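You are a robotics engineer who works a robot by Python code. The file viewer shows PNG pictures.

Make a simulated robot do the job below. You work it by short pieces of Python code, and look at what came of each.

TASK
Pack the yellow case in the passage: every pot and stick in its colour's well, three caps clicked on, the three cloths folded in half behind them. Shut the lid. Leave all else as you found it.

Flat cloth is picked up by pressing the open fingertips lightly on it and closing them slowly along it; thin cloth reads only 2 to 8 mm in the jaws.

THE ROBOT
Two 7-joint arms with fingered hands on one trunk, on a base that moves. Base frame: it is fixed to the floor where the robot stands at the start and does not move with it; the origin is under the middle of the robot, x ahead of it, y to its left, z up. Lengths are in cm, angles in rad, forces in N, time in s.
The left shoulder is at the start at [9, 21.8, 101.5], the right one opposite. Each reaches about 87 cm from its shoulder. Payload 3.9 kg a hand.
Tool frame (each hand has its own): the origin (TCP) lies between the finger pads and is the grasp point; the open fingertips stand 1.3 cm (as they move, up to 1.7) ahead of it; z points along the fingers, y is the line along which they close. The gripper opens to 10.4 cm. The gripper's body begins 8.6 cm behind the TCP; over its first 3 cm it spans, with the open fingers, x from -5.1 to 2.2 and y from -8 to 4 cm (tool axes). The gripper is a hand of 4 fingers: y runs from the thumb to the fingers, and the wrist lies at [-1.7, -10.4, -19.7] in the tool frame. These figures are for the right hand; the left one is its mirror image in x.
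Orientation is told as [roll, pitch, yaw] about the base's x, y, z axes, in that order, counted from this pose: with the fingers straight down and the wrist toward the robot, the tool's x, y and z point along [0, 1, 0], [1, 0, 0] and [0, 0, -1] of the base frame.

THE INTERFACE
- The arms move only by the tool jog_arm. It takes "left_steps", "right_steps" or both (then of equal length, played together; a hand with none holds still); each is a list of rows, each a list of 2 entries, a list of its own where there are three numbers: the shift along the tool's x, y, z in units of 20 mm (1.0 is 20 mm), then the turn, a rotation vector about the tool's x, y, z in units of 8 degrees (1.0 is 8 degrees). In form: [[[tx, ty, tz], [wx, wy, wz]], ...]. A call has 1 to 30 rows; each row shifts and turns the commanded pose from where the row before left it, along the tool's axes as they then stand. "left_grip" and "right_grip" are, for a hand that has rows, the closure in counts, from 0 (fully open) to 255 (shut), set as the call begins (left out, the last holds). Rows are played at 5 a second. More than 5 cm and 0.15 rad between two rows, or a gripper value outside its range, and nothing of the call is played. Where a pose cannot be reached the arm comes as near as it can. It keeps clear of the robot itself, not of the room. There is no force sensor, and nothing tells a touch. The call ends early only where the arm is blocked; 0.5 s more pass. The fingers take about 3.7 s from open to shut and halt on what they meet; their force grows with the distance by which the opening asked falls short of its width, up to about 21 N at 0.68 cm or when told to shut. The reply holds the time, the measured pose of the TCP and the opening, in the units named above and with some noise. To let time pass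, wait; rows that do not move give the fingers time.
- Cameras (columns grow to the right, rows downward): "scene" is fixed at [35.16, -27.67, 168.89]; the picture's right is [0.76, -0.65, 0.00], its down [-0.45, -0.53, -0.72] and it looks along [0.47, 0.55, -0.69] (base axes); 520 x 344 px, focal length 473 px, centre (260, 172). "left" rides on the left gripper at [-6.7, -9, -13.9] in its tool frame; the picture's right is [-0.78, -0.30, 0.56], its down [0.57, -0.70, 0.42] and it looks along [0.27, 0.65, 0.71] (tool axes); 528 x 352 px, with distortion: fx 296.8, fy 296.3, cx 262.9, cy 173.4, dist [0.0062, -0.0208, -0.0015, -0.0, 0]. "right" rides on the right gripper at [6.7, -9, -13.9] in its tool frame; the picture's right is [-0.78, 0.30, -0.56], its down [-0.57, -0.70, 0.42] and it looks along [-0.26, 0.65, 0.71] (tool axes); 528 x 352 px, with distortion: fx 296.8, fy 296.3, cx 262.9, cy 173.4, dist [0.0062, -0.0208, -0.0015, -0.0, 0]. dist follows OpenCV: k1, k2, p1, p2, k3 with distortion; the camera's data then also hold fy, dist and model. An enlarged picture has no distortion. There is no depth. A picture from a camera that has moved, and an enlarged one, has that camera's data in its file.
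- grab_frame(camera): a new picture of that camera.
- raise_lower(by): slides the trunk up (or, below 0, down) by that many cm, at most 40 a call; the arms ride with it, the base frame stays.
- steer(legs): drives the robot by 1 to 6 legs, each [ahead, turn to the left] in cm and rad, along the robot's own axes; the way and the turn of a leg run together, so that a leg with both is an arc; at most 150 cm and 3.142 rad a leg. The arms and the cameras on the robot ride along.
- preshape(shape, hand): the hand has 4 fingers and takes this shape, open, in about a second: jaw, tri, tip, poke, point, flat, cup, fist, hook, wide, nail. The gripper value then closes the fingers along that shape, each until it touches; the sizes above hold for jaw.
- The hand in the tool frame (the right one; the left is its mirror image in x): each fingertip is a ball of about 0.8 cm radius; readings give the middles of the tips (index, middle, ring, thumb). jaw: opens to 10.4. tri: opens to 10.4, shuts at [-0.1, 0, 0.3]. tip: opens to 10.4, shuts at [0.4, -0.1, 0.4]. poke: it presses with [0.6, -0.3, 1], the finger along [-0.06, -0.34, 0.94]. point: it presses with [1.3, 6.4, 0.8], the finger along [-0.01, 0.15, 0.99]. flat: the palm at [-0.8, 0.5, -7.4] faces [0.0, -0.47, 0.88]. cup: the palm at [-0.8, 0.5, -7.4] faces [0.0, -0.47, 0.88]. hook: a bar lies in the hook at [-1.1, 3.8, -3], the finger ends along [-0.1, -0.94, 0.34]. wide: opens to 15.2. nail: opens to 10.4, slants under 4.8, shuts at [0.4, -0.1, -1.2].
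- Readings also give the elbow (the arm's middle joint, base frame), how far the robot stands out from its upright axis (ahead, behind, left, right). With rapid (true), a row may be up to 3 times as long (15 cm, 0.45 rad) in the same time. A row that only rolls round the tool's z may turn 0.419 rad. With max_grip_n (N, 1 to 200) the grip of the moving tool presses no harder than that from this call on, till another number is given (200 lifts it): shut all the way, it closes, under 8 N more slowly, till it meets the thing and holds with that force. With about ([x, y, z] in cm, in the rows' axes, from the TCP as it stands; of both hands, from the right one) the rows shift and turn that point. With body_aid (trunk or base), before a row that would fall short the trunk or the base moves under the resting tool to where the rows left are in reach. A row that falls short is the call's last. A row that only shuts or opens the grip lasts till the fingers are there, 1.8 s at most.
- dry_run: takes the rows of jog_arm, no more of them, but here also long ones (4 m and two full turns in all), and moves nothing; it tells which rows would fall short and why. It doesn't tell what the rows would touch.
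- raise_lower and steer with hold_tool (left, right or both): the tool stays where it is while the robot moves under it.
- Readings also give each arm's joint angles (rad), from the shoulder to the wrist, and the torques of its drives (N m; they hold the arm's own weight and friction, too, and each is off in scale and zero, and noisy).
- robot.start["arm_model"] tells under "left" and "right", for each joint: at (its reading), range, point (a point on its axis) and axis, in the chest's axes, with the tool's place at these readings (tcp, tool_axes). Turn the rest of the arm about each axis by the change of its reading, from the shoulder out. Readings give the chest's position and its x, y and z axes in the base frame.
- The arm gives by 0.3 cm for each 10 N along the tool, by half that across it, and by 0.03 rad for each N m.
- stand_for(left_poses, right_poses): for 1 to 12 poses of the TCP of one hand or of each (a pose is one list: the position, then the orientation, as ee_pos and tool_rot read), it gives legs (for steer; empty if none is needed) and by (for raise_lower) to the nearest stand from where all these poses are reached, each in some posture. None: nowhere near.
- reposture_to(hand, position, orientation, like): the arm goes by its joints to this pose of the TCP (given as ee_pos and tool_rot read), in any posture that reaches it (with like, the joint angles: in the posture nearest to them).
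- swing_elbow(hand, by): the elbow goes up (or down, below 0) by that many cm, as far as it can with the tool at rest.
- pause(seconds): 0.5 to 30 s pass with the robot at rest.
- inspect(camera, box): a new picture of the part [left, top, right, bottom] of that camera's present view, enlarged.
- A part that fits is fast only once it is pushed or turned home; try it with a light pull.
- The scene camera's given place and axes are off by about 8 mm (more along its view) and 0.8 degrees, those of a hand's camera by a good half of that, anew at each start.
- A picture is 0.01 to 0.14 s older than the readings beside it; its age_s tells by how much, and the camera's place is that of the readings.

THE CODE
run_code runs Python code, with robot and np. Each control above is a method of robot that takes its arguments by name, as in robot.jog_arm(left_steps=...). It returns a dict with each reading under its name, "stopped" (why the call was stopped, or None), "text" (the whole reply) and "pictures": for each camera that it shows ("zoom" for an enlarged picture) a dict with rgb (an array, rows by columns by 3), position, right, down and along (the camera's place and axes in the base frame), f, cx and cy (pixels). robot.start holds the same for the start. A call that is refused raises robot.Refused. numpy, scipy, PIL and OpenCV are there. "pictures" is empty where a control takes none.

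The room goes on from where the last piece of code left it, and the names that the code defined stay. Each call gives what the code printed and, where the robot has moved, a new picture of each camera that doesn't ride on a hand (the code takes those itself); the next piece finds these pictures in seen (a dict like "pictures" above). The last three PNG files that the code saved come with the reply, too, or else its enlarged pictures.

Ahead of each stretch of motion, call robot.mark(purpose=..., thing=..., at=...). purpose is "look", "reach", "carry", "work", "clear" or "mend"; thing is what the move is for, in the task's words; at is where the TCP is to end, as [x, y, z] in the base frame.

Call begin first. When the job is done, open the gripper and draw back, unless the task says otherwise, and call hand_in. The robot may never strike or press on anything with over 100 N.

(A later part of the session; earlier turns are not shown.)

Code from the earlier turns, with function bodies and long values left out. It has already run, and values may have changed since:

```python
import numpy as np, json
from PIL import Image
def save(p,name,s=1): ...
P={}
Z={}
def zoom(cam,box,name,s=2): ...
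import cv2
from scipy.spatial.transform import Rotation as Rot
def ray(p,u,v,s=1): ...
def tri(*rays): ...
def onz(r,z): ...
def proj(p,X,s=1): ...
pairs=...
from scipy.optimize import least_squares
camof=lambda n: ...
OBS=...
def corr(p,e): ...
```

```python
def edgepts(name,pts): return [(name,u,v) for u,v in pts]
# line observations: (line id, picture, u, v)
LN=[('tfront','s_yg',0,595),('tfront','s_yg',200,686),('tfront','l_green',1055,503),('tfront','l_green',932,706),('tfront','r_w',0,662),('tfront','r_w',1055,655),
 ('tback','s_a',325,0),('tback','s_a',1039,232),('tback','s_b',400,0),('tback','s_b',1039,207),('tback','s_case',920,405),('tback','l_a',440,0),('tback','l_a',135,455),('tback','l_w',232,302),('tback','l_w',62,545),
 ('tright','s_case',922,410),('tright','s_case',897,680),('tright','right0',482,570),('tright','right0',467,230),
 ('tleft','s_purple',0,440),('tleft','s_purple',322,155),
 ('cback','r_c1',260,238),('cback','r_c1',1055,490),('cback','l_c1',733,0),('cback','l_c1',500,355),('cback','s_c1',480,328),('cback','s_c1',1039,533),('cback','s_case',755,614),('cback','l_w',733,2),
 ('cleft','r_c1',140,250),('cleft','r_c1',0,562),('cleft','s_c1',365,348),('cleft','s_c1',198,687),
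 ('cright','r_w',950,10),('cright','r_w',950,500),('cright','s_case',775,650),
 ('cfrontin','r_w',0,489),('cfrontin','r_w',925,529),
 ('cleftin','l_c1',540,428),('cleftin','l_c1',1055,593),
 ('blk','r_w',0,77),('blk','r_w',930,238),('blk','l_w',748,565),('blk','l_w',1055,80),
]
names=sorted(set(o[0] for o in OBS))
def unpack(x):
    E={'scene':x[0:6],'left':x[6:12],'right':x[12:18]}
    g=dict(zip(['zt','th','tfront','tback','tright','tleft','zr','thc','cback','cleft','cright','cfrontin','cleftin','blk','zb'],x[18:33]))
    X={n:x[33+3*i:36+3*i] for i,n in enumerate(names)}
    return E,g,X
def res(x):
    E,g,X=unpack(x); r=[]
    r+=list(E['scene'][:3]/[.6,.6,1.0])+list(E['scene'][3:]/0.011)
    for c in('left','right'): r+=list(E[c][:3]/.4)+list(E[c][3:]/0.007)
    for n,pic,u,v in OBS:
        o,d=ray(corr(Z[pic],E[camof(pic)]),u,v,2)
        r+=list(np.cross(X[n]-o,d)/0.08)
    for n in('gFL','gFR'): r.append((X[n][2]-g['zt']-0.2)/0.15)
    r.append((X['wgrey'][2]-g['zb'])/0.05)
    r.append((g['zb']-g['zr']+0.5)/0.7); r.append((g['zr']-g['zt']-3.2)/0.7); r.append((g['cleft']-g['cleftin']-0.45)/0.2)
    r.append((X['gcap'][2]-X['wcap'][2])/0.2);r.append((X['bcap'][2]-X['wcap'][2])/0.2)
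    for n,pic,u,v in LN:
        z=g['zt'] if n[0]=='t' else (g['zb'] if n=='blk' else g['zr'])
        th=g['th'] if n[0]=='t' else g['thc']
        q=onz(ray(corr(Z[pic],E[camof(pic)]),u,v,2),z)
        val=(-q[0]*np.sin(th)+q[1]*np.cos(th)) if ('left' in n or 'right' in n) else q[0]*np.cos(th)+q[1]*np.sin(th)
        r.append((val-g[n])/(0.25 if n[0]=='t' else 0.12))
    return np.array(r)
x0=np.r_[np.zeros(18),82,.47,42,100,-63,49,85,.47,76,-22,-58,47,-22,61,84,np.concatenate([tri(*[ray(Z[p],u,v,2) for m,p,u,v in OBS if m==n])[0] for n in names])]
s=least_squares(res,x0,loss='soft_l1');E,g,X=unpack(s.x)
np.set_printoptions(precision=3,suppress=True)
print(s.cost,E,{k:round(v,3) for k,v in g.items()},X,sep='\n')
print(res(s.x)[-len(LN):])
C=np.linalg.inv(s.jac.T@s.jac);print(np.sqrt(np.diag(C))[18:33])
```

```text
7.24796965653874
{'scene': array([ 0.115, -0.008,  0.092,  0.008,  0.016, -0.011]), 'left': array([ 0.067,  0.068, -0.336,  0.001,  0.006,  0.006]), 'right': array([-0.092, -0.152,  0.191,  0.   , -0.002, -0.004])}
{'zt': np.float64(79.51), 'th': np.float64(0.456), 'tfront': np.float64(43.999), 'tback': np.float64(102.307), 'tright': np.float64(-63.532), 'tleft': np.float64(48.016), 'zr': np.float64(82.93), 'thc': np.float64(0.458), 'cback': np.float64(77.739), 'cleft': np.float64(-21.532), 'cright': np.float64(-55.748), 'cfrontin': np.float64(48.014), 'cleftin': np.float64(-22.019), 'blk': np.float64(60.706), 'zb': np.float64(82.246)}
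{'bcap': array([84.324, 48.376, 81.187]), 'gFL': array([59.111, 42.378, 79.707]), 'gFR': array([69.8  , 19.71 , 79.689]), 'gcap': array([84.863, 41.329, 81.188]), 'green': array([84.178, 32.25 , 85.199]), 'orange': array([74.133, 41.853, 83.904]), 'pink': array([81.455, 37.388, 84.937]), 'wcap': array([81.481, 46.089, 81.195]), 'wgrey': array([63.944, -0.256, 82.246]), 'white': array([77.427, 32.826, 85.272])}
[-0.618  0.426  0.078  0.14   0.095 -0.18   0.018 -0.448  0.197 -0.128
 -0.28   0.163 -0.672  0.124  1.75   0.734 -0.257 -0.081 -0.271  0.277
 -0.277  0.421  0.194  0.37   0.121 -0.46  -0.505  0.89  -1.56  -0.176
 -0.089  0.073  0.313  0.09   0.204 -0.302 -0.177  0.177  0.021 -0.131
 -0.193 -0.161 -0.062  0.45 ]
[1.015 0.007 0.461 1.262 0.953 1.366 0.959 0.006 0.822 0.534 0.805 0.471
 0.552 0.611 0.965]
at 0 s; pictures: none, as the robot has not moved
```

```python
from scipy import ndimage as ndi
TH=0.457
Rt=Rot.from_euler('z',TH).as_matrix()
T2B=lambda q:Rt@np.array(q,float)
B2T=lambda q:np.array(q,float)@Rt
CE=dict(E)
def cz(n): return corr(Z[n],CE[camof(n)])
def topview(p,z,ur,wr,k=20):
    # rows: u from far to near ; cols: w from left to right
    us=np.arange(ur[1],ur[0],-1/k); ws=np.arange(wr[1],wr[0],-1/k)
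    U,W=np.meshgrid(us,ws,indexing='ij')
    Xb=np.c_[U.ravel(),W.ravel(),np.full(U.size,z)]@Rt.T
    uv=proj(p,Xb).astype(np.float32)
    return cv2.remap(np.asarray(p['rgb']).astype(np.uint8),uv[:,0].reshape(U.shape),uv[:,1].reshape(U.shape),cv2.INTER_CUBIC)
def grid(im,ur,wr,k,step=5):
    im=im.copy()
    for u in range(int(np.ceil(ur[0]/step))*step,int(ur[1])+1,step):
        y=int(round((ur[1]-u)*k)); ov=im.copy(); cv2.line(ov,(0,y),(im.shape[1],y),(255,255,255),1); im=cv2.addWeighted(ov,.3,im,.7,0); cv2.putText(im,str(u),(2,y-2),0,.45,(255,255,0),1)
    for w in range(int(np.ceil(wr[0]/step))*step,int(wr[1])+1,step):
        x=int(round((wr[1]-w)*k)); ov=im.copy(); cv2.line(ov,(x,0),(x,im.shape[0]),(255,255,255),1); im=cv2.addWeighted(ov,.3,im,.7,0); cv2.putText(im,str(w),(x+2,12),0,.45,(255,255,0),1)
    return im
def fitcirc(p,c,r,z,band=0.25,sign=0,n=90,arc=None,feat=None):
    # horizontal circle (table frame centre c, radius r) fitted to picture edges
    img=np.asarray(p['rgb']).astype(float); c=np.array(c,float)
    for it in range(3):
        an=np.linspace(0,2*np.pi,n,endpoint=False) if arc is None else np.linspace(*arc,n)
        rs=r+np.linspace(-band,band,41); pts=[]
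        for a in an:
            Q=np.c_[c[0]+rs*np.cos(a),c[1]+rs*np.sin(a),np.full(41,z)]
            uv=proj(p,Q@Rt.T)
            if uv.min()<1 or uv[:,0].max()>img.shape[1]-2 or uv[:,1].max()>img.shape[0]-2: continue
            v=np.stack([ndi.map_coordinates(img[...,j],[uv[:,1],uv[:,0]],order=1) for j in range(3)],1)
            v=ndi.gaussian_filter1d(v,2,axis=0,order=1,mode='nearest')
            gq=np.linalg.norm(v,axis=1) if sign==0 else sign*v.sum(1)
            i=np.argmax(gq)
            if 0<i<40: pts.append(Q[i,:2])
        pts=np.array(pts)
        s=least_squares(lambda x:np.linalg.norm(pts-x[:2],axis=1)-x[2],[*c,r],loss='cauchy',f_scale=0.03)
        c,r=s.x[:2],s.x[2]
    return c,r,np.median(np.abs(s.fun)),len(pts)
wl={'grey':((149,203),3.1),'white':((499,251),2.3),'blue':((778,290),1.9),'green':((295,402),1.6),'red':((629,428),1.2),'pink':((846,445),0.95)}
WELL={}
for k,(a,r) in wl.items():
    c=B2T(onz(ray(cz('r_w'),*a,2),82.25))
    o=fitcirc(cz('r_w'),c[:2],r,82.25,0.35,1);print(k,o);WELL[k]=o[:2]
c=B2T(onz(ray(cz('l_w'),1033,580,2),82.25));o=fitcirc(cz('l_w'),c[:2],1.9,82.25,.35,1);print('orange',o);WELL['orange']=o[:2]
for k,pic,a,z,r in [('white','s_a',(401,470),84.4,2.2),('orange','s_a',(74,331),83.9,1.7),('pink','s_a',(418,268),84.9,.85),('green','s_a',(634,352),84.3,1.35),('gcap','s_a',(435,223),81.2,1.4),('wcap','s_a',(223,180),81.2,1.2),('bcap','s_a',(260,86),81.2,1.0),('blue','s_b',(280,456),84.2,1.85),('red','s_b',(435,236),85,1.1),('grey','s_b',(525,127),83.5,2.6)]:
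    c=B2T(onz(ray(cz(pic),*a,2),z)); print(k,fitcirc(cz(pic),c[:2],r,z,.25))
Image.fromarray(grid(topview(cz('scene0'),79.6,(38,106),(-66,52),9),(38,106),(-66,52),9)).save('top.png')
Image.fromarray(grid(topview(cz('right0'),82.25,(42,82),(-66,-18),18),(42,82),(-66,-18),18)).save('top2.png')
```

```text
grey (array([ 57.352, -28.534]), np.float64(2.7342821226039074), np.float64(0.002236024656421254), 90)
white (array([ 57.346, -38.573]), np.float64(2.32816184165376), np.float64(0.0010493173134984435), 90)
blue (array([ 57.318, -48.609]), np.float64(2.0205750112681917), np.float64(0.016419876782716836), 90)
green (array([ 51.314, -33.552]), np.float64(1.5253961251339523), np.float64(0.000628690588605596), 90)
red (array([ 51.289, -43.586]), np.float64(1.261642577203334), np.float64(0.015091431496750629), 90)
pink (array([ 51.305, -51.617]), np.float64(1.0238112016428045), np.float64(0.0004966965657225986), 90)
orange (array([ 51.398, -25.457]), np.float64(1.7873859230590237), np.float64(0.00887904820771257), 50)
white (array([83.94 , -4.734]), np.float64(2.158696139682698), np.float64(0.012334802370781883), 90)
orange (array([84.998,  4.87 ]), np.float64(1.5997330427200733), np.float64(0.012291712825943213), 79)
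pink (array([89.622, -2.357]), np.float64(0.8521167053615882), np.float64(0.011618211268998035), 90)
green (array([89.836, -8.169]), np.float64(1.3516823374271019), np.float64(0.01607665465140684), 90)
gcap (array([94.44 , -0.321]), np.float64(1.375835086399849), np.float64(0.011572575256741269), 90)
wcap (array([93.424,  5.423]), np.float64(1.2032211018282954), np.float64(0.0005727473752576984), 90)
bcap (array([97.047,  6.226]), np.float64(1.0151893841789401), np.float64(0.0016432293909930396), 90)
blue (array([83.161, 12.842]), np.float64(1.8518593013163986), np.float64(0.012193501775905835), 90)
red (array([90.257, 12.848]), np.float64(1.102626462116912), np.float64(0.013386504285176293), 90)
grey (array([95.824, 13.818]), np.float64(2.556537161159169), np.float64(0.01257091957888834), 90)
at 0 s; pictures: top.png, top2.png
```

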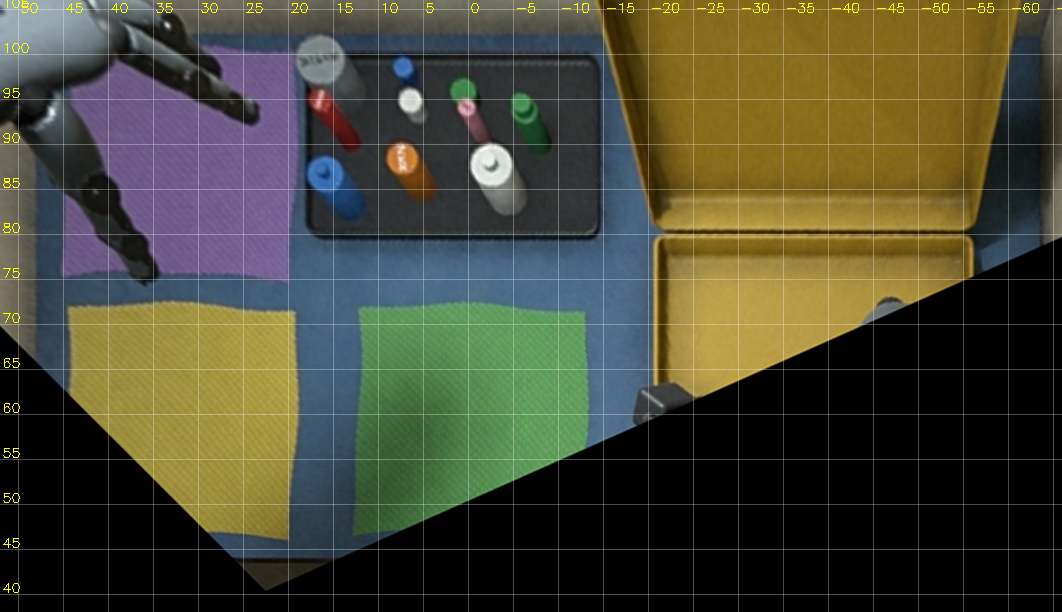

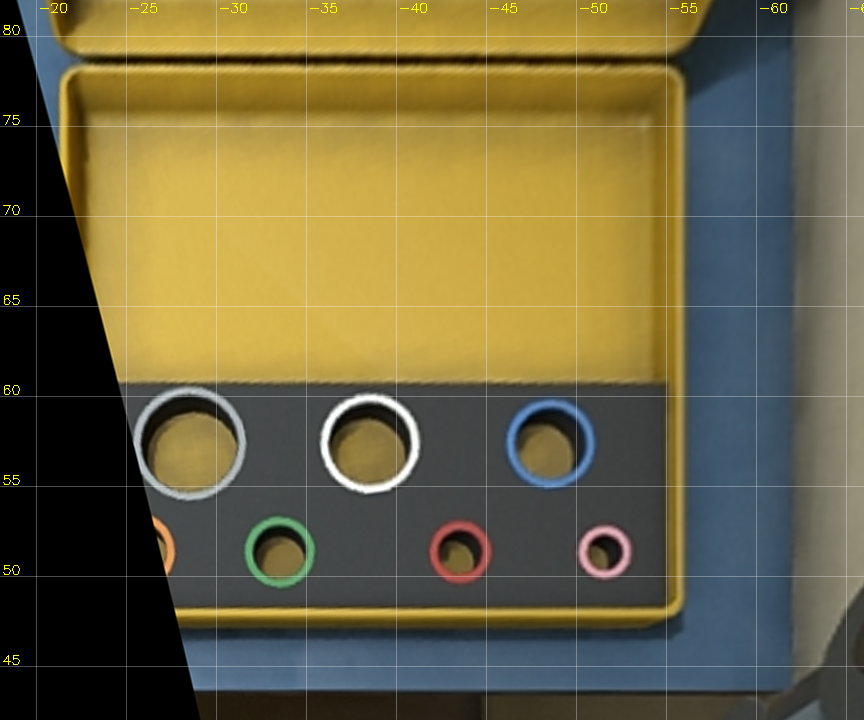

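```python
OBJ={'white':([83.94,-4.73],2.15),'orange':([85.0,4.87],1.6),'pink':([89.62,-2.36],.85),'green':([89.84,-8.17],1.35),'gcap':([94.44,-.32],1.38),'wcap':([93.42,5.42],1.2),'bcap':([97.05,6.23],1.0),'blue':([83.16,12.84],1.85),'red':([90.26,12.85],1.1),'grey':([95.82,13.82],2.55)}
# bottoms: nearest visible point of the bottom circle
for k,pic,top,bot in [('white','s_a',(401,470),(407,654)),('orange','s_a',(74,331),(87,490)),('green','s_a',(634,352),(634,510)),('gcap','s_a',(435,223),(440,294)),('wcap','s_a',(223,180),(225,252)),('bcap','s_a',(260,86),(262,150)),('blue','s_b',(280,456),(303,640)),('red','s_b',(435,236),(460,429)),('grey','s_b',(525,127),(535,311)),('pink','l_a',(460,257),(568,336))]:
    p=cz(pic); b=B2T(onz(ray(p,*bot,2),79.8)); cam=B2T(p['position']); d=(b-cam)[:2]; d/=np.linalg.norm(d)
    c=b[:2]+d*OBJ[k][1]; o,dd=ray(p,*top,2); o=B2T(o);dd=B2T(dd)
    t=((c-o[:2])@dd[:2])/(dd[:2]@dd[:2]); print(k,c,(o+t*dd), 'h',round((o+t*dd)[2]-79.8,2))
AM=robot.start['arm_model']
def fk(h,q):
    m=AM[h]; R=np.eye(3); t=np.zeros(3); pts=[]
    for i in range(7):
        p0=np.array(m['point'][i]);a=np.array(m['axis'][i]);a=a/np.linalg.norm(a)
        pts.append(R@p0+t)
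        Ri=Rot.from_rotvec(a*(q[i]-m['at'][i])).as_matrix()
        t=R@(p0-Ri@p0)+t; R=R@Ri
    return R@np.array(m['tcp'])+t, R@np.array(m['tool_axes']).T, np.array(pts)
R0=np.array([[0,1,0],[1,0,0],[0,0,-1.]]).T
rpy2R=lambda r:Rot.from_euler('xyz',r).as_matrix()@R0
R2rpy=lambda R:Rot.from_matrix(R@R0.T).as_euler('xyz')
for h in('left','right'):
    p,R,pts=fk(h,AM[h]['at']);print(p,R,np.linalg.norm(pts[3]-pts[1]),np.linalg.norm(pts[5]-pts[3]))
    p,R,pts=fk(h,np.zeros(7));print(p,R,pts)
print(robot.stand_for(left_poses=[[*T2B([97,6.2,81]),0,0,TH],[*T2B([51.3,-51.6,85]),0,0,TH-1.0],[*T2B([95.8,13.8,83]),0,0,TH]])['text'])
```

```text
white [84.092 -4.549] [84.137 -4.63  84.116] h 4.32
orange [84.909  4.975] [85.002  4.841 83.934] h 4.13
green [89.883 -8.151] [89.884 -8.153 84.177] h 4.38
gcap [94.511 -0.353] [94.487 -0.307 81.053] h 1.25
wcap [93.329  5.465] [93.389  5.368 81.285] h 1.48
bcap [96.938  6.244] [96.979  6.175 81.236] h 1.44
blue [83.055 13.054] [83.23  12.845 84.116] h 4.32
red [89.946 12.722] [90.008 12.64  85.316] h 5.52
grey [95.448 13.952] [95.656 13.66  83.711] h 3.91
pink [89.657 -2.317] [89.655 -2.394 84.864] h 5.06
[50.82 25.86 18.01] [[-0.001  1.    -0.003]
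 [ 1.     0.001 -0.001]
 [-0.001 -0.003 -1.   ]] 29.071668338779595 35.287778337549106
[  3.498  26.794 -84.984] [[-0.     0.799 -0.602]
 [ 1.     0.     0.   ]
 [ 0.    -0.602 -0.799]] [[  6.98   15.35    0.01 ]
 [  6.975  22.306   0.004]
 [  6.981  22.315  -8.668]
 [  9.964  22.314 -28.914]
 [  6.993  22.31  -39.824]
 [  6.992  28.473 -63.001]
 [  6.985  28.467 -68.503]]
[ 56.88 -20.5   16.86] [[ 0.008  1.     0.004]
 [ 1.    -0.008  0.   ]
 [ 0.     0.004 -1.   ]] 29.076437195777615 34.246532671206296
[  3.475 -26.777 -84.986] [[-0.     0.799 -0.602]
 [ 1.     0.     0.   ]
 [ 0.    -0.602 -0.799]] [[  6.98  -15.36    0.01 ]
 [  6.975 -22.303   0.01 ]
 [  6.981 -22.298  -8.668]
 [  9.957 -22.296 -28.913]
 [  6.975 -22.295 -39.821]
 [  6.972 -28.45  -63.   ]
 [  6.966 -28.454 -68.502]]
legs: [[22.5, 0.0]]
by: 0.0
at 0 s; pictures: scene
```

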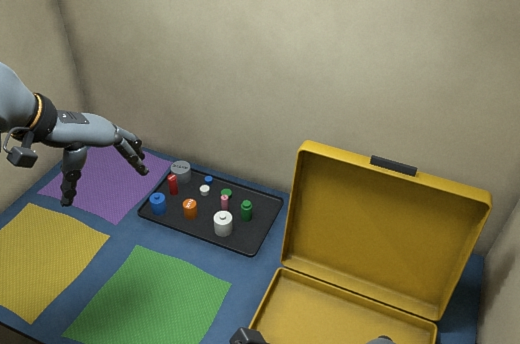

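```python
def gam(name,g=0.5,s=2):
    a=np.asarray(Z[name]['rgb'])/255.; Image.fromarray((a**g*255).astype(np.uint8)).resize((a.shape[1]*s,a.shape[0]*s),Image.LANCZOS).save(name+'.png')
zoom('right',[0,230,260,352],'r_u');gam('r_u')
zoom('left',[440,280,528,352],'l_u');gam('l_u')
zoom('scene',[0,290,80,344],'s_u');gam('s_u')
for a in [(277,585),(268,700)]:
    r=ray(cz('right0'),*a,2);print(B2T(onz(r,0)),B2T(onz(r,40)),B2T(onz(r,70)))
r=ray(cz('left0'),1050,690,2);print(B2T(onz(r,0)),B2T(onz(r,40)),B2T(onz(r,70)))
r=ray(cz('scene0'),5,683,2);print(B2T(onz(r,0)),B2T(onz(r,40)),B2T(onz(r,70)))
```

```text
[ 53.801 -63.863   0.   ] [ 48.718 -54.542  40.   ] [ 44.906 -47.551  70.   ]
[ 33.998 -64.277   0.   ] [ 34.99  -54.829  40.   ] [ 35.734 -47.743  70.   ]
[38.031 -7.205  0.   ] [40.376 -5.399 40.   ] [42.134 -4.044 70.   ]
[60.159 78.427  0.   ] [50.515 50.269 40.   ] [43.282 29.15  70.   ]
at 0 s; pictures: r_u.png, l_u.png, s_u.png
```

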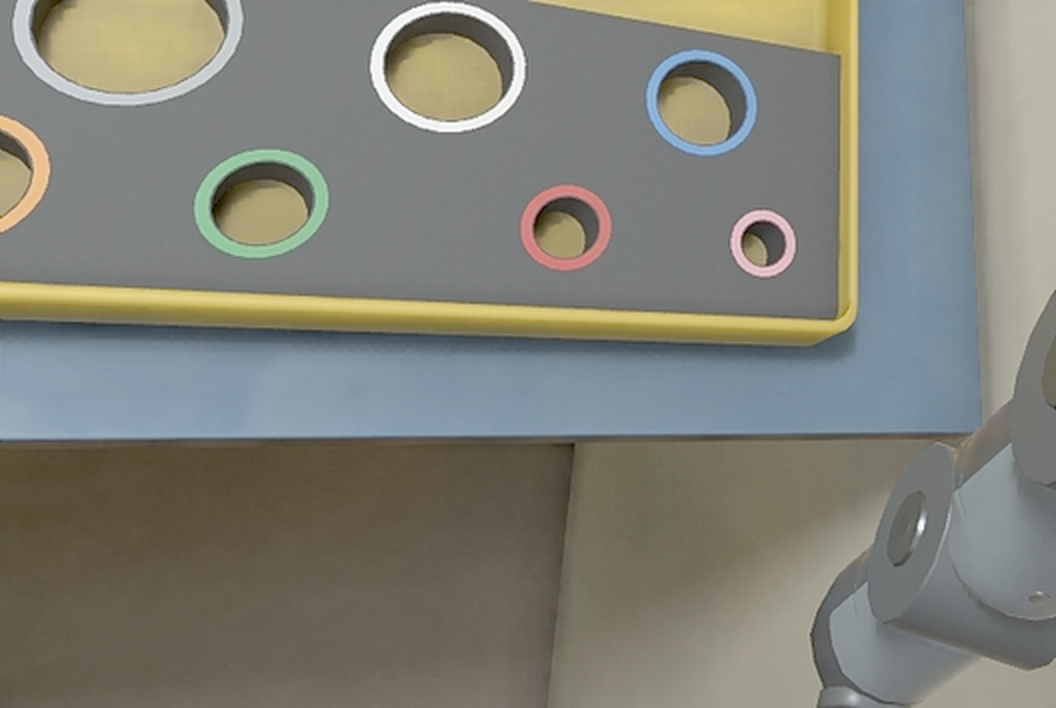

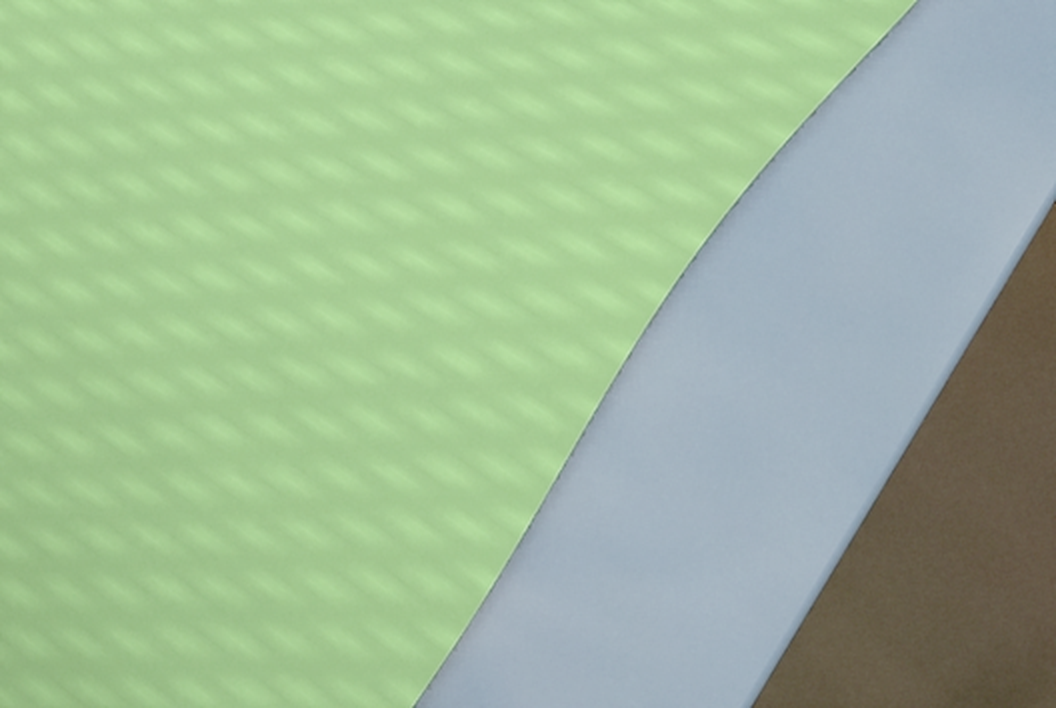

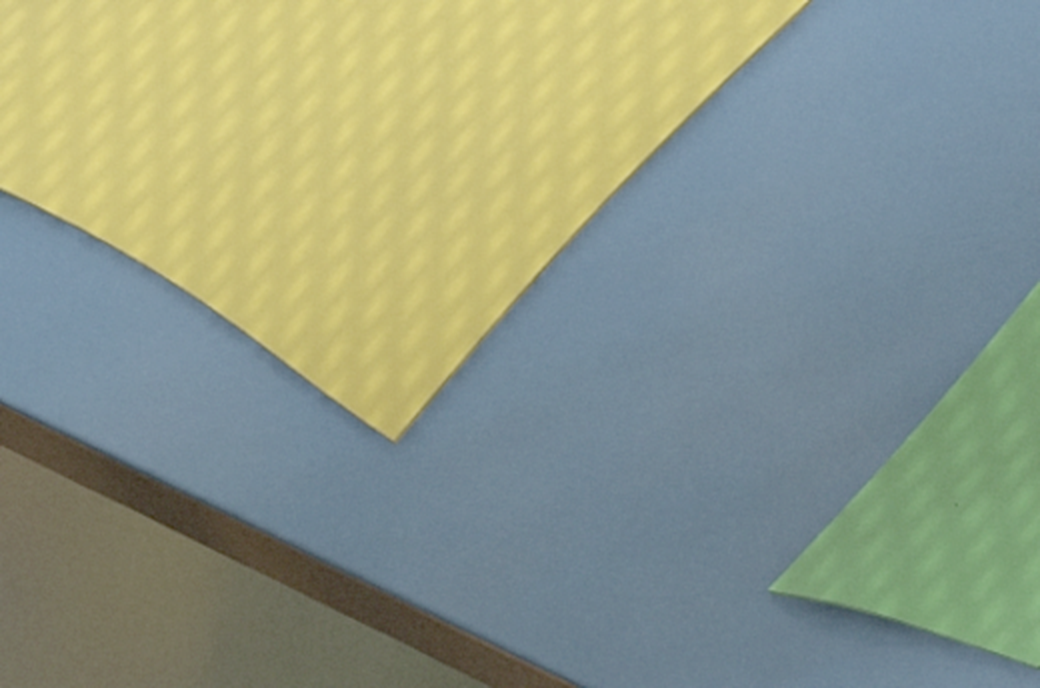

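```python
def chest(u,w,hd,z): # table-frame stand
    return T2B([u,w,0])+[0,0,z],Rot.from_euler('z',hd).as_matrix()
def Rtool(yaw,pitch=0,roll=0): # yaw in table frame
    return rpy2R([roll,pitch,yaw+TH])
def ik(h,p,R,ch,q0,extra=None):
    c,Rc=ch; pc=Rc.T@(np.array(p)-c); Rg=Rc.T@R
    rg=np.array(AM[h]['range']); q0=np.clip(q0,rg[:,0]+.02,rg[:,1]-.02)
    def f(q):
        pp,RR,pts=fk(h,q)
        r=[*(pp-pc),*(Rot.from_matrix(RR@Rg.T).as_rotvec()*30),*((q-q0)*0.02)]
        if extra: r+=list(extra(B2T(pts@Rc.T+c),q))
        return r
    s=least_squares(f,q0,bounds=(rg[:,0],rg[:,1]),max_nfev=60)
    pp,RR,pts=fk(h,s.x)
    return s.x,np.linalg.norm(s.fun[:6]),B2T(pts@Rc.T+c)
np.set_printoptions(precision=2,suppress=True,linewidth=160)
ch=chest(20.3,-7,0.3,114.7)
q=np.array(AM['left']['at'])
sh=B2T(ch[0]+ch[1]@[7,22.3,0]);print('shoulder',sh)
for k,t in [('white',[84,-4.7,84]),('bcap',[97,6.2,81]),('grey',[95.7,13.7,84]),('wblue',[57.3,-48.6,84]),('wpink',[51.3,-51.6,85]),('worange',[51.4,-25.5,84]),('wgrey',[57.3,-28.5,84])]:
    yaw=np.arctan2(t[1]-sh[1],t[0]-sh[0])
    q,e,pts=ik('left',T2B(t),Rtool(yaw),ch,q);print(k,round(yaw,2),q,round(e,3),pts[3],pts[5])
p,R,pts=fk('right',AM['right']['at']);print(B2T(pts@ch[1].T+ch[0]),B2T(ch[1]@p+ch[0]))
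```

```text
shoulder [ 30.7   13.93 114.7 ]
white -0.34 [ 0.85  0.93 -1.08  1.85  0.64 -1.07  1.02] 0.001 [ 54.54  29.   105.14] [ 74.7    0.32 103.66]
bcap -0.12 [ 0.93  0.84 -1.07  1.29  0.79 -0.89  0.85] 0.0 [ 56.45  26.07 105.43] [ 86.83   9.07 100.66]
grey -0.0 [ 0.84  1.01 -0.96  1.44  0.8  -0.96  0.88] 0.0 [ 53.83  30.82 106.65] [ 85.27  15.41 103.66]
wblue -1.17 [ 1.35 -0.14 -1.44  1.24  0.82 -0.93  0.83] 0.001 [ 54.69  -3.36 107.08] [ 54.75 -38.34 103.66]
wpink -1.27 [ 1.47 -0.24 -1.49  1.21  0.9  -0.89  0.85] 0.0 [ 52.93  -6.4  109.19] [ 49.77 -41.14 104.66]
worange -1.09 [ 1.17  0.58 -1.62  2.27  0.45 -1.14  1.23] 0.0 [ 59.75  17.35 106.63] [ 48.03 -15.48 103.66]
wgrey -1.01 [ 1.21  0.53 -1.55  2.09  0.55 -1.09  1.19] 0.0 [ 60.2   15.36 107.33] [ 53.17 -18.77 103.66]
[[ 24.79 -23.26 114.71]
 [ 25.82 -29.75 116.95]
 [ 30.33 -36.64 119.69]
 [ 42.28 -51.01 128.03]
 [ 49.97 -49.94 136.25]
 [ 62.62 -36.08 151.18]
 [ 65.91 -36.62 146.8 ]] [ 73.28 -36.14 131.56]
at 0 s; pictures: none, as the robot has not moved
```

```python
LAST={}
def upd(r):
    global LAST
    LAST=r
    if r.get('stopped'): print('STOPPED:',r['stopped'])
    return r
def pose(h,r=None):
    r=r or LAST
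    return np.array(r[h+'_ee_pos'],float),rpy2R(r[h+'_tool_rot'])
def show(hs=('left','right'),tips=False):
    for h in hs:
        p,R=pose(h); e=np.array(LAST[h+'_tool_rot'])-[0,0,TH]
        print(h,'T',B2T(p),'rpy',np.round(e,3).tolist(),'w',LAST[h+'_width'],'elb',B2T(LAST[h+'_elbow']),'q',LAST[h+'_joint angles'])
        if tips: print('   tips',LAST[h+'_fingertips'],'tq',LAST[h+'_joint torques'])
    print('t',LAST['t'],'chest',B2T(LAST['chest position']),'hd',round(np.arctan2(LAST['chest axes'][0][1],LAST['chest axes'][0][0]),3))
INFO={}
def grab(cam,name,s=2,sv=True):
    r=robot.grab_frame(camera=cam); p=r['pictures'][cam]; Z[name]=p; INFO[name]={k:v for k,v in r.items() if k!='pictures'}
    if sv: save(p,name+'.png',s)
    return p
robot.mark(purpose='reach',thing='white pot',at=[66,33,132])
upd(robot.raise_lower(by=15)); show()
grab('left','l1',sv=False);grab('right','r1',sv=False)
zoom('left',[225,150,340,260],'l1_a');zoom('right',[0,170,230,320],'r1_w');zoom('left',[380,40,528,230],'l1_w')
r=upd(robot.steer(legs=[[21.9,0.3]])); print(r['text']); show()
grab('left','l2');grab('right','r2');grab('scene','s2');
```

```text
left T [ 57.11   0.73 132.67] rpy [-0.002, 0.004, -0.455] w 10.36 elb [ 43.02  27.42 124.3 ] q [1.47, 1.271, -0.387, 1.827, 1.482, -2.007, 0.81]
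right T [ 42.11 -43.53 131.45] rpy [0.0, -0.003, -0.466] w 10.36 elb [  8.01 -48.52 128.  ] q [1.714, 1.171, -0.714, 1.307, -1.791, 1.82, -2.665]
t 2.5 chest [  0.07  -0.02 114.7 ] hd 0.0
t: 4.8
left_ee_pos: [62.75, 42.73, 132.73]
left_tool_rot: [-0.002, 0.003, 0.297]
left_width: 10.36
left_shape: jaw
left_fingertips: [[-1.19, 5.92, 0.26], [1.1, 5.96, 0.44], [3.45, 6.01, 0.01], [0.01, -5.98, 0.06]]
left_joint angles: [1.47, 1.271, -0.387, 1.826, 1.482, -2.007, 0.81]
left_joint torques: [11.18, 5.05, 6.5, -0.32, -1.07, 0.56, -0.02]
left_elbow: [34.28, 52.7, 124.31]
right_ee_pos: [82.08, 0.13, 131.59]
right_tool_rot: [0.0, -0.004, 0.288]
right_width: 10.36
right_shape: jaw
right_fingertips: [[1.24, 5.89, 0.33], [-1.12, 5.99, 0.33], [-3.5, 5.98, 0.03], [0.03, -6.02, 0.13]]
right_joint angles: [1.716, 1.169, -0.714, 1.304, -1.791, 1.82, -2.669]
right_joint torques: [17.54, 4.65, 4.7, -0.85, 0.28, -0.51, 0.03]
right_elbow: [60.7, -26.71, 128.01]
trunk travel left (down, up): [-60.0, 34.0]
robot x, y, heading: [21.6, 3.15, 0.295]
stands out: [65.0, 24.0, 52.0, 48.0]
chest position: [21.67, 3.18, 114.7]
chest axes: [[0.9566, 0.2915, 0.0005], [-0.2915, 0.9566, 0.0001], [-0.0004, -0.0003, 1.0]]
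left T [ 75.17  10.66 132.73] rpy [-0.002, 0.003, -0.16] w 10.36 elb [ 54.02  32.17 124.31] q [1.47, 1.271, -0.387, 1.826, 1.482, -2.007, 0.81]
right T [ 73.71 -36.1  131.59] rpy [0.0, -0.004, -0.169] w 10.36 elb [ 42.68 -50.75 128.01] q [1.716, 1.169, -0.714, 1.304, -1.791, 1.82, -2.669]
t 4.8 chest [ 20.85  -6.71 114.7 ] hd 0.296
at 5 s; pictures: scene, l2.png, r2.png, s2.png
```

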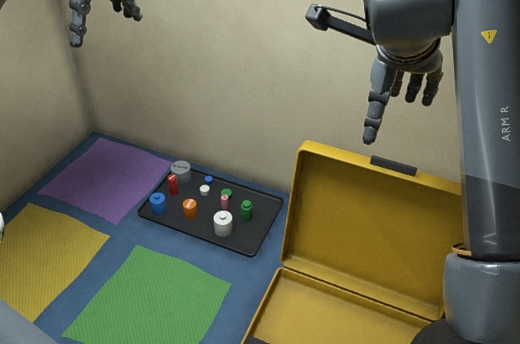

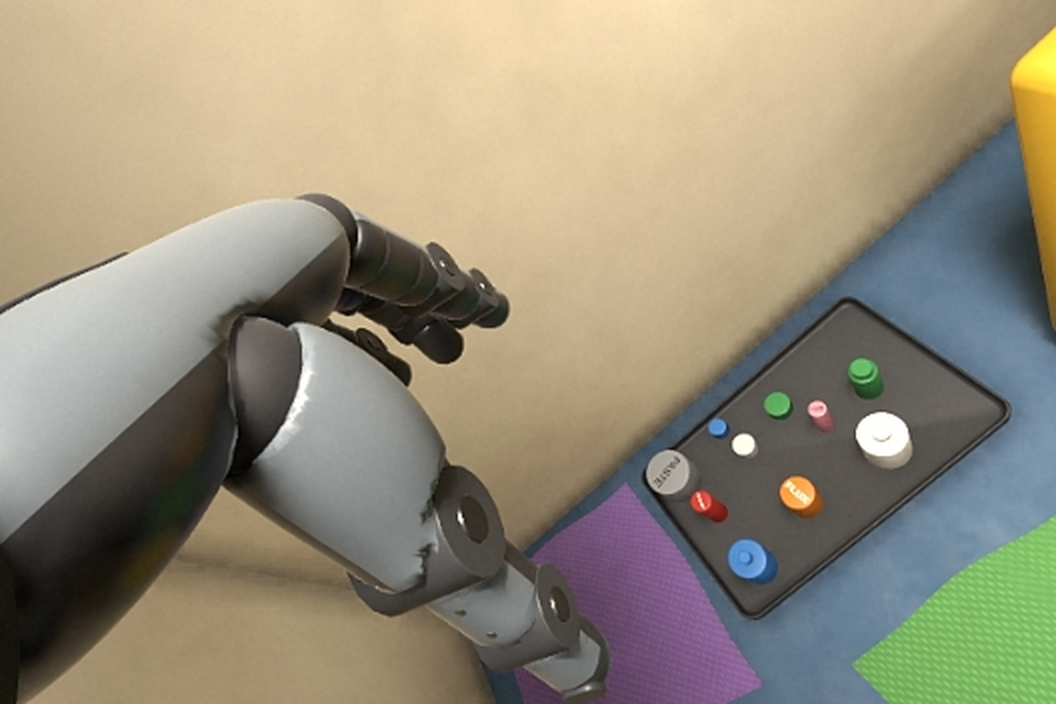

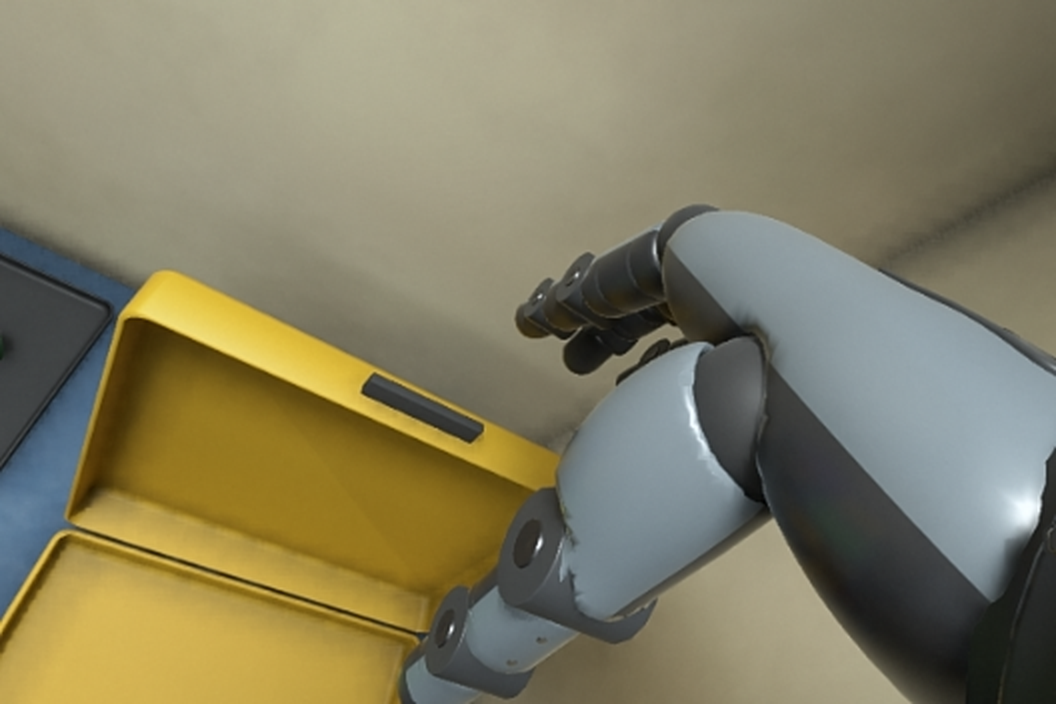

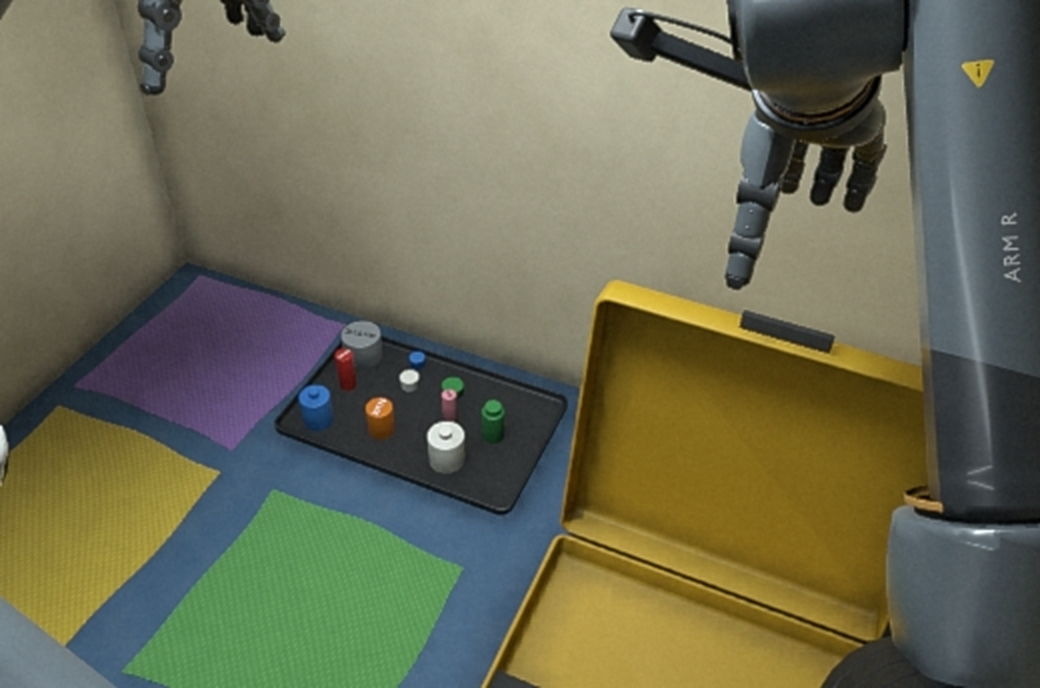

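```python
zoom('left',[310,165,470,305],'l2_a')
zoom('right',[0,120,300,340],'r2_lid')
zoom('scene',[290,130,470,250],'s2_lid')
def overlay(name,circs,p=None,s=2,out=None):
    p=p or cz(name); im=cv2.resize(np.asarray(Z[name]['rgb']).astype(np.uint8),None,fx=s,fy=s,interpolation=cv2.INTER_CUBIC)
    an=np.linspace(0,2*np.pi,48,endpoint=False)
    for c,z,r in circs:
        Q=np.c_[c[0]+r*np.cos(an),c[1]+r*np.sin(an),np.full(48,z)]
        for u,v in proj(p,Q@Rt.T,s):
            if abs(u)<5000 and abs(v)<5000: cv2.circle(im,(int(round(u)),int(round(v))),1,(255,0,255),-1)
    Image.fromarray(im).save((out or name+'_o')+'.png')
ZT={'white':84.15,'orange':83.93,'pink':84.9,'green':84.2,'gcap':81.15,'wcap':81.25,'bcap':81.25,'blue':84.12,'red':85.3,'grey':83.7}
OBJ.update({'white':([84.1,-4.63],2.15),'red':([90.0,12.65],1.1),'grey':([95.66,13.66],2.55)})
overlay('l2_a',[(OBJ[k][0],ZT[k],OBJ[k][1]) for k in OBJ])
```

```text
at 5 s; pictures: r2_lid.png, s2_lid.png, l2_a_o.png
```

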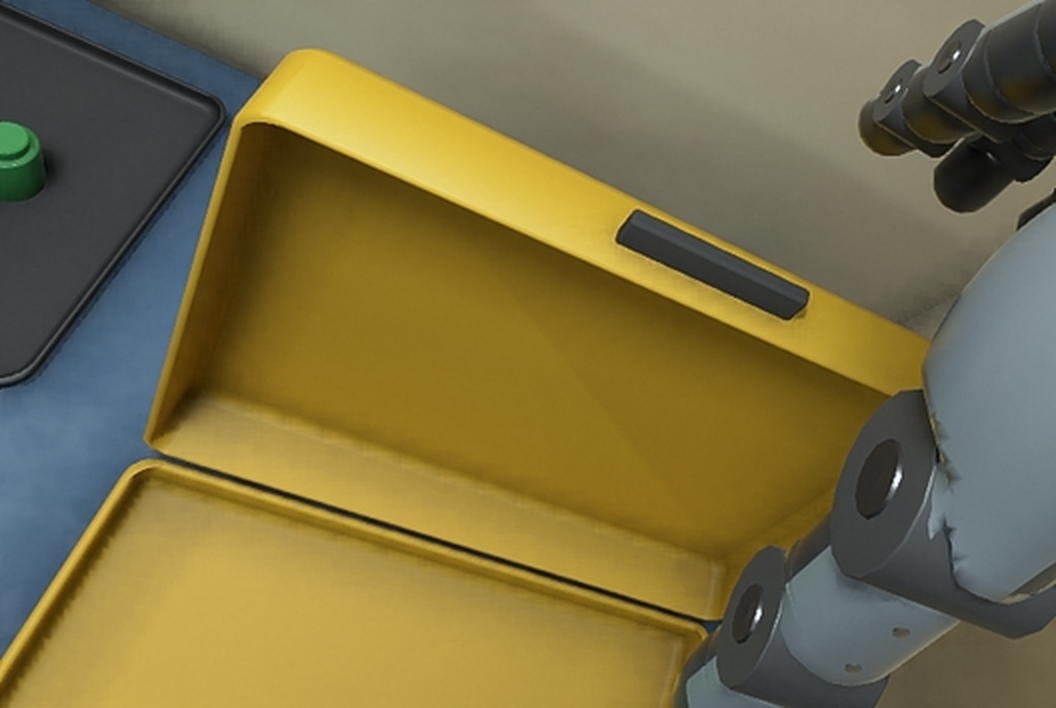

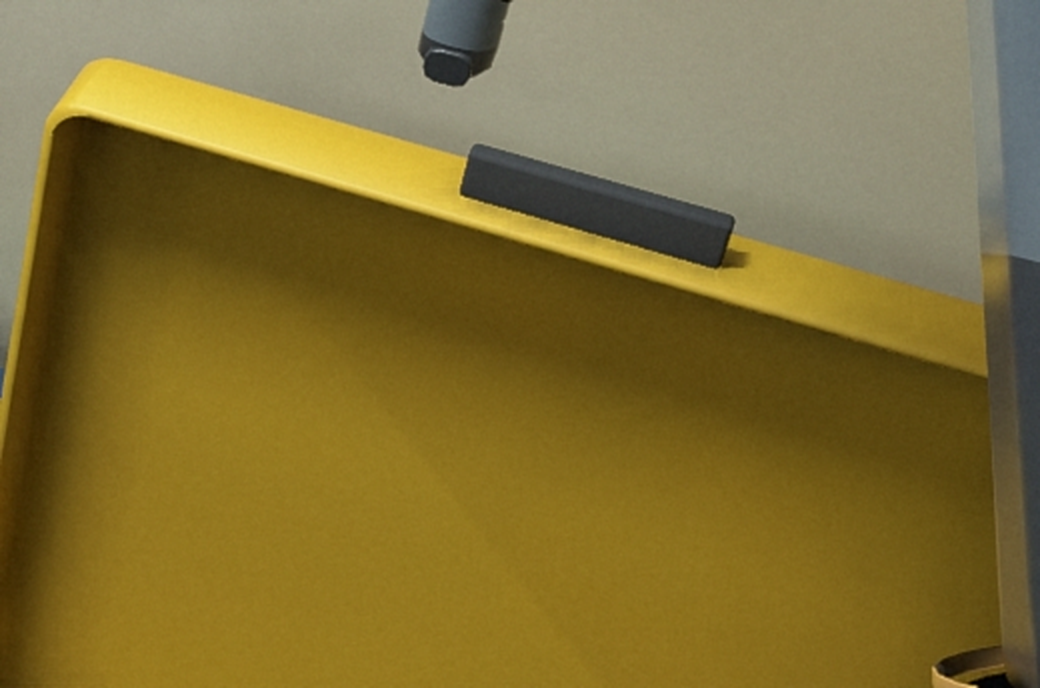

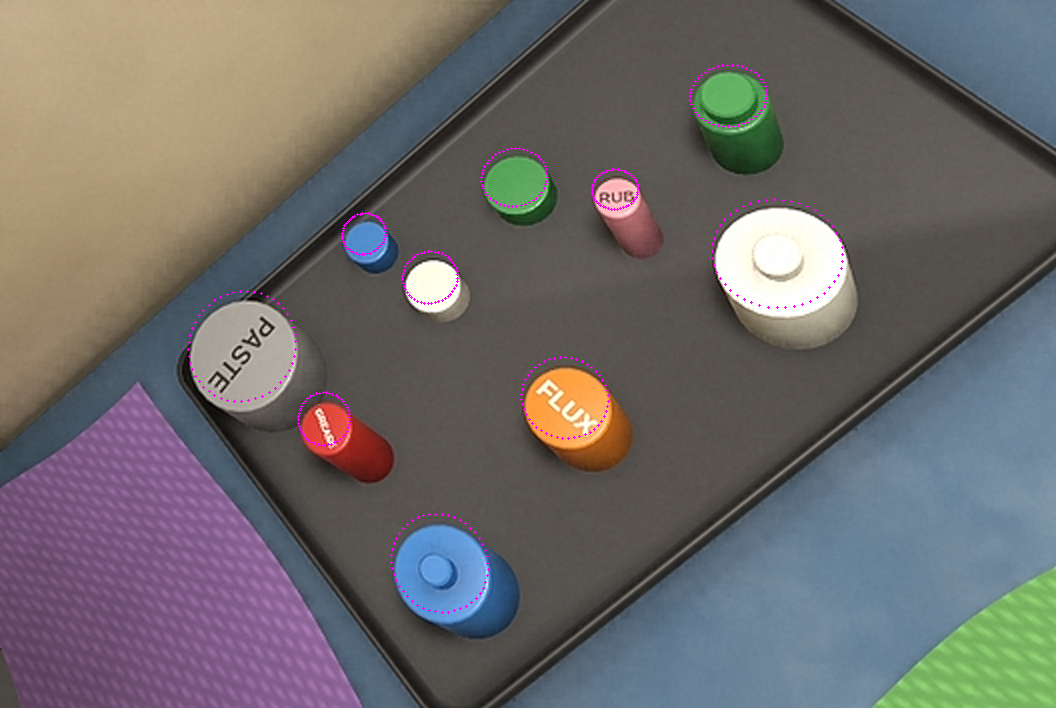

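```python
from scipy.spatial.transform import Slerp
def rows_from(p,R,poses):
    rows=[]
    for q,S in poses:
        d=R.T@(q-p); w=Rot.from_matrix(R.T@S).as_rotvec()
        rows.append([(d/2).round(5).tolist(),(w/np.radians(8)).round(5).tolist()]); p,R=q,S
    return rows
def dense(W,blend=4.0):
    # W: list of (p,R); rounded polyline in a 6-D chart
    R0_=W[0][1]; K=25.
    V=[np.r_[p,K*Rot.from_matrix(R@R0_.T).as_rotvec()] for p,R in W]
    out=[V[0]]
    for i in range(1,len(V)-1):
        a,b,c=V[i-1],V[i],V[i+1]; la,lc=np.linalg.norm(b-a),np.linalg.norm(c-b)
        bl=blend[i-1] if hasattr(blend,'__len__') else blend
        da=min(bl,la*(0.5 if i>1 else 0.7)); dc=min(bl,lc*(0.5 if i<len(V)-2 else 0.7))
        s,e=b+(a-b)*da/max(la,1e-9),b+(c-b)*dc/max(lc,1e-9)
        out+=list(np.linspace(out[-1],s,30)[1:])
        out+=[(1-t)**2*s+2*t*(1-t)*b+t*t*e for t in np.linspace(0,1,30)[1:]]
    out+=list(np.linspace(out[-1],V[-1],30)[1:])
    return np.array(out),R0_,K
def timing(L,v,a,n=None):
    if n is None:
        T=L/v+v/a if L>v*v/a else 2*np.sqrt(L/a)
        n=max(1,int(np.ceil(T/0.2)))
    T=n*0.2; ta=min(v/a,T/2); vv=L/(T-ta); t=np.arange(1,n+1)*0.2
    return np.where(t<ta,.5*vv/ta*t*t,np.where(t>T-ta,L-.5*vv/ta*(T-t)**2,vv*(t-ta/2)))
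def plan(W,v=18,a=30,blend=4.0,n=None):
    D,R0_,K=dense(W,blend); s=np.r_[0,np.cumsum(np.linalg.norm(np.diff(D,axis=0),axis=1))]
    ss=timing(max(s[-1],1e-6),v,a,n)
    Q=np.stack([np.interp(ss,s,D[:,j]) for j in range(6)],1)
    return [(q[:3],Rot.from_rotvec(q[3:]/K).as_matrix()@R0_) for q in Q]
def TP(u,w,z,yaw,pitch=0,roll=0): return (T2B([u,w,z]),Rtool(yaw,pitch,roll))
def g_of(width): return int(np.clip(round(255*(1-width/10.4)),0,255))
def move(h,W,width=None,v=18,a=30,blend=4.0,n=None,dry=False,start=None,**kw):
    st=start or pose(h); rows=rows_from(*st,plan([st]+list(W),v,a,blend,n))
    if dry: return robot.dry_run(**{h+'_steps':rows[:30]})
    for i in range(0,len(rows),30):
        args={h+'_steps':rows[i:i+30],**kw}
        if width is not None: args[h+'_grip']=g_of(width)
        r=upd(robot.jog_arm(**args))
        if r.get('stopped'): break
    return r
tgt=TP(84.0,-4.5,91.5,-0.34)
print(move('left',[tgt],dry=True)['text'])
robot.mark(purpose='reach',thing='white pot',at=tgt[0].tolist())
upd(robot.preshape(shape='tri',hand='left')); show(['left'],True)
r=move('left',[tgt],width=6.2); print(r['text']); show(['left'],True)
grab('left','l3');
```

```text
every row is in reach
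left fingertips at the last pose, as now bent (base frame): [[83.4, 32.6, 91.2], [83.2, 34.9, 91.1], [82.9, 37.3, 91.5], [71.4, 32.4, 91.4]]
left T [ 75.26  10.69 132.7 ] rpy [-0.002, 0.003, -0.16] w 10.38 elb [ 54.02  32.17 124.31] q [1.47, 1.271, -0.387, 1.826, 1.482, -2.007, 0.81]
   tips [[-1.19, 5.92, 0.26], [1.1, 5.96, 0.44], [3.05, -0.78, -4.94], [0.01, -5.98, 0.06]] tq [11.09, 5.05, 6.39, -0.4, -1.07, 0.55, -0.02]
t 5.7 chest [ 20.9   -6.71 114.71] hd 0.296
t: 9.3
left_ee_pos: [77.31, 32.98, 91.41]
left_tool_rot: [0.005, 0.002, 0.122]
left_width: 6.24
left_shape: tri
left_fingertips: [[-1.01, 3.9, 0.43], [1.18, 3.98, 0.36], [3.02, -0.73, -5.37], [0.0, -3.96, 0.26]]
left_joint angles: [0.953, 1.016, -1.025, 1.96, 0.785, -1.194, 1.016]
left_joint torques: [13.21, 6.89, 10.29, 3.4, -1.5, 0.53, 0.04]
left_elbow: [36.9, 51.7, 108.78]
right_ee_pos: [82.15, 0.13, 131.56]
right_tool_rot: [0.0, -0.004, 0.288]
right_width: 10.36
right_shape: jaw
right_fingertips: [[1.24, 5.89, 0.33], [-1.12, 5.99, 0.33], [-3.5, 5.98, 0.03], [0.03, -6.02, 0.13]]
right_joint angles: [1.716, 1.171, -0.714, 1.306, -1.791, 1.82, -2.667]
right_joint torques: [17.34, 4.34, 4.79, -1.16, 0.31, -0.52, 0.04]
right_elbow: [60.7, -26.71, 128.01]
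left joints allow a turn about the tool's z of: [2.618, -2.269]
trunk travel left (down, up): [-60.0, 34.0]
robot x, y, heading: [21.6, 3.15, 0.295]
stands out: [69.0, 24.0, 49.0, 48.0]
chest position: [21.71, 3.19, 114.72]
chest axes: [[0.9566, 0.2915, -0.0002], [-0.2915, 0.9566, 0.0], [0.0002, 0.0001, 1.0]]
left T [83.93 -4.52 91.41] rpy [0.005, 0.002, -0.335] w 6.24 elb [ 55.93  30.11 108.78] q [0.953, 1.016, -1.025, 1.96, 0.785, -1.194, 1.016]
   tips [[-1.01, 3.9, 0.43], [1.18, 3.98, 0.36], [3.02, -0.73, -5.37], [0.0, -3.96, 0.26]] tq [13.21, 6.89, 10.29, 3.4, -1.5, 0.53, 0.04]
t 9.3 chest [ 20.89  -6.72 114.72] hd 0.296
at 9 s; pictures: scene, l3.png
```

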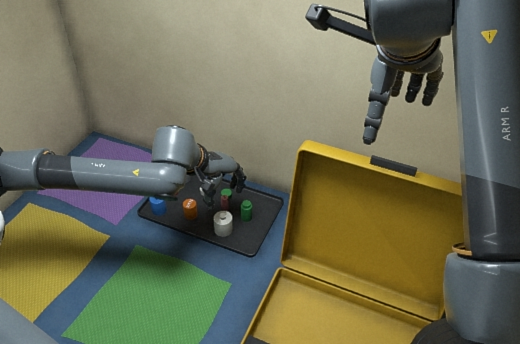

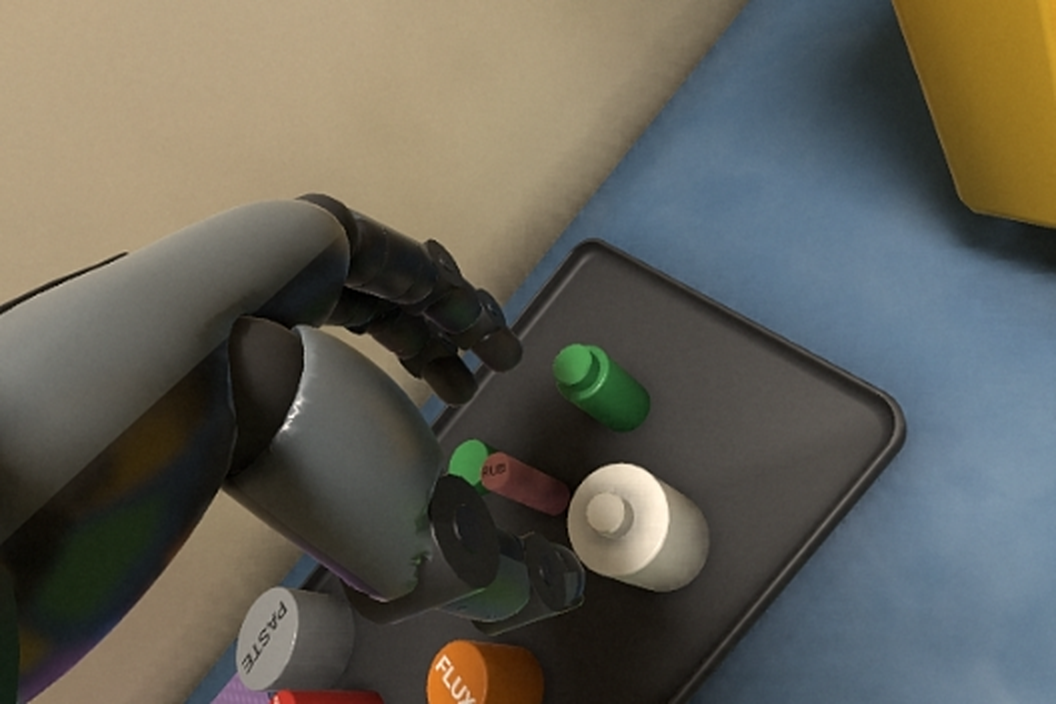

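```python
zoom('left',[215,160,365,305],'l3_a')
zoom('left',[190,135,280,210],'l3_f')
def tipov(name,h='left',r=None,e=None,s=2,extra=[]):
    r=r or LAST; p=corr(Z[name],CE[h] if e is None else e); P_,R=pose(h,r)
    im=cv2.resize(np.asarray(p['rgb']).astype(np.uint8),None,fx=s,fy=s,interpolation=cv2.INTER_CUBIC); im=((im/255.)**0.6*255).astype(np.uint8)
    for t in r[h+'_fingertips']:
        X=P_+R@t; d=X-p['position']; a=np.cross(d,[0,0,1]);a/=np.linalg.norm(a);b=np.cross(d,a);b/=np.linalg.norm(b)
        an=np.linspace(0,2*np.pi,40)[:,None]
        for u,v in proj(p,X+.8*(np.cos(an)*a+np.sin(an)*b),s): cv2.circle(im,(int(u),int(v)),1,(0,255,0),-1)
    Image.fromarray(im).save(name+'_t.png')
tipov('l3_f',e=np.zeros(6))
overlay('l3_a',[(OBJ[k][0],ZT[k],OBJ[k][1]) for k in OBJ]+[(OBJ[k][0],79.8,OBJ[k][1]) for k in OBJ])
overlay('r1_w',[(WELL[k][0],82.25,WELL[k][1]) for k in WELL])
```

```text
at 9 s; pictures: l3_f_t.png, l3_a_o.png, r1_w_o.png
```

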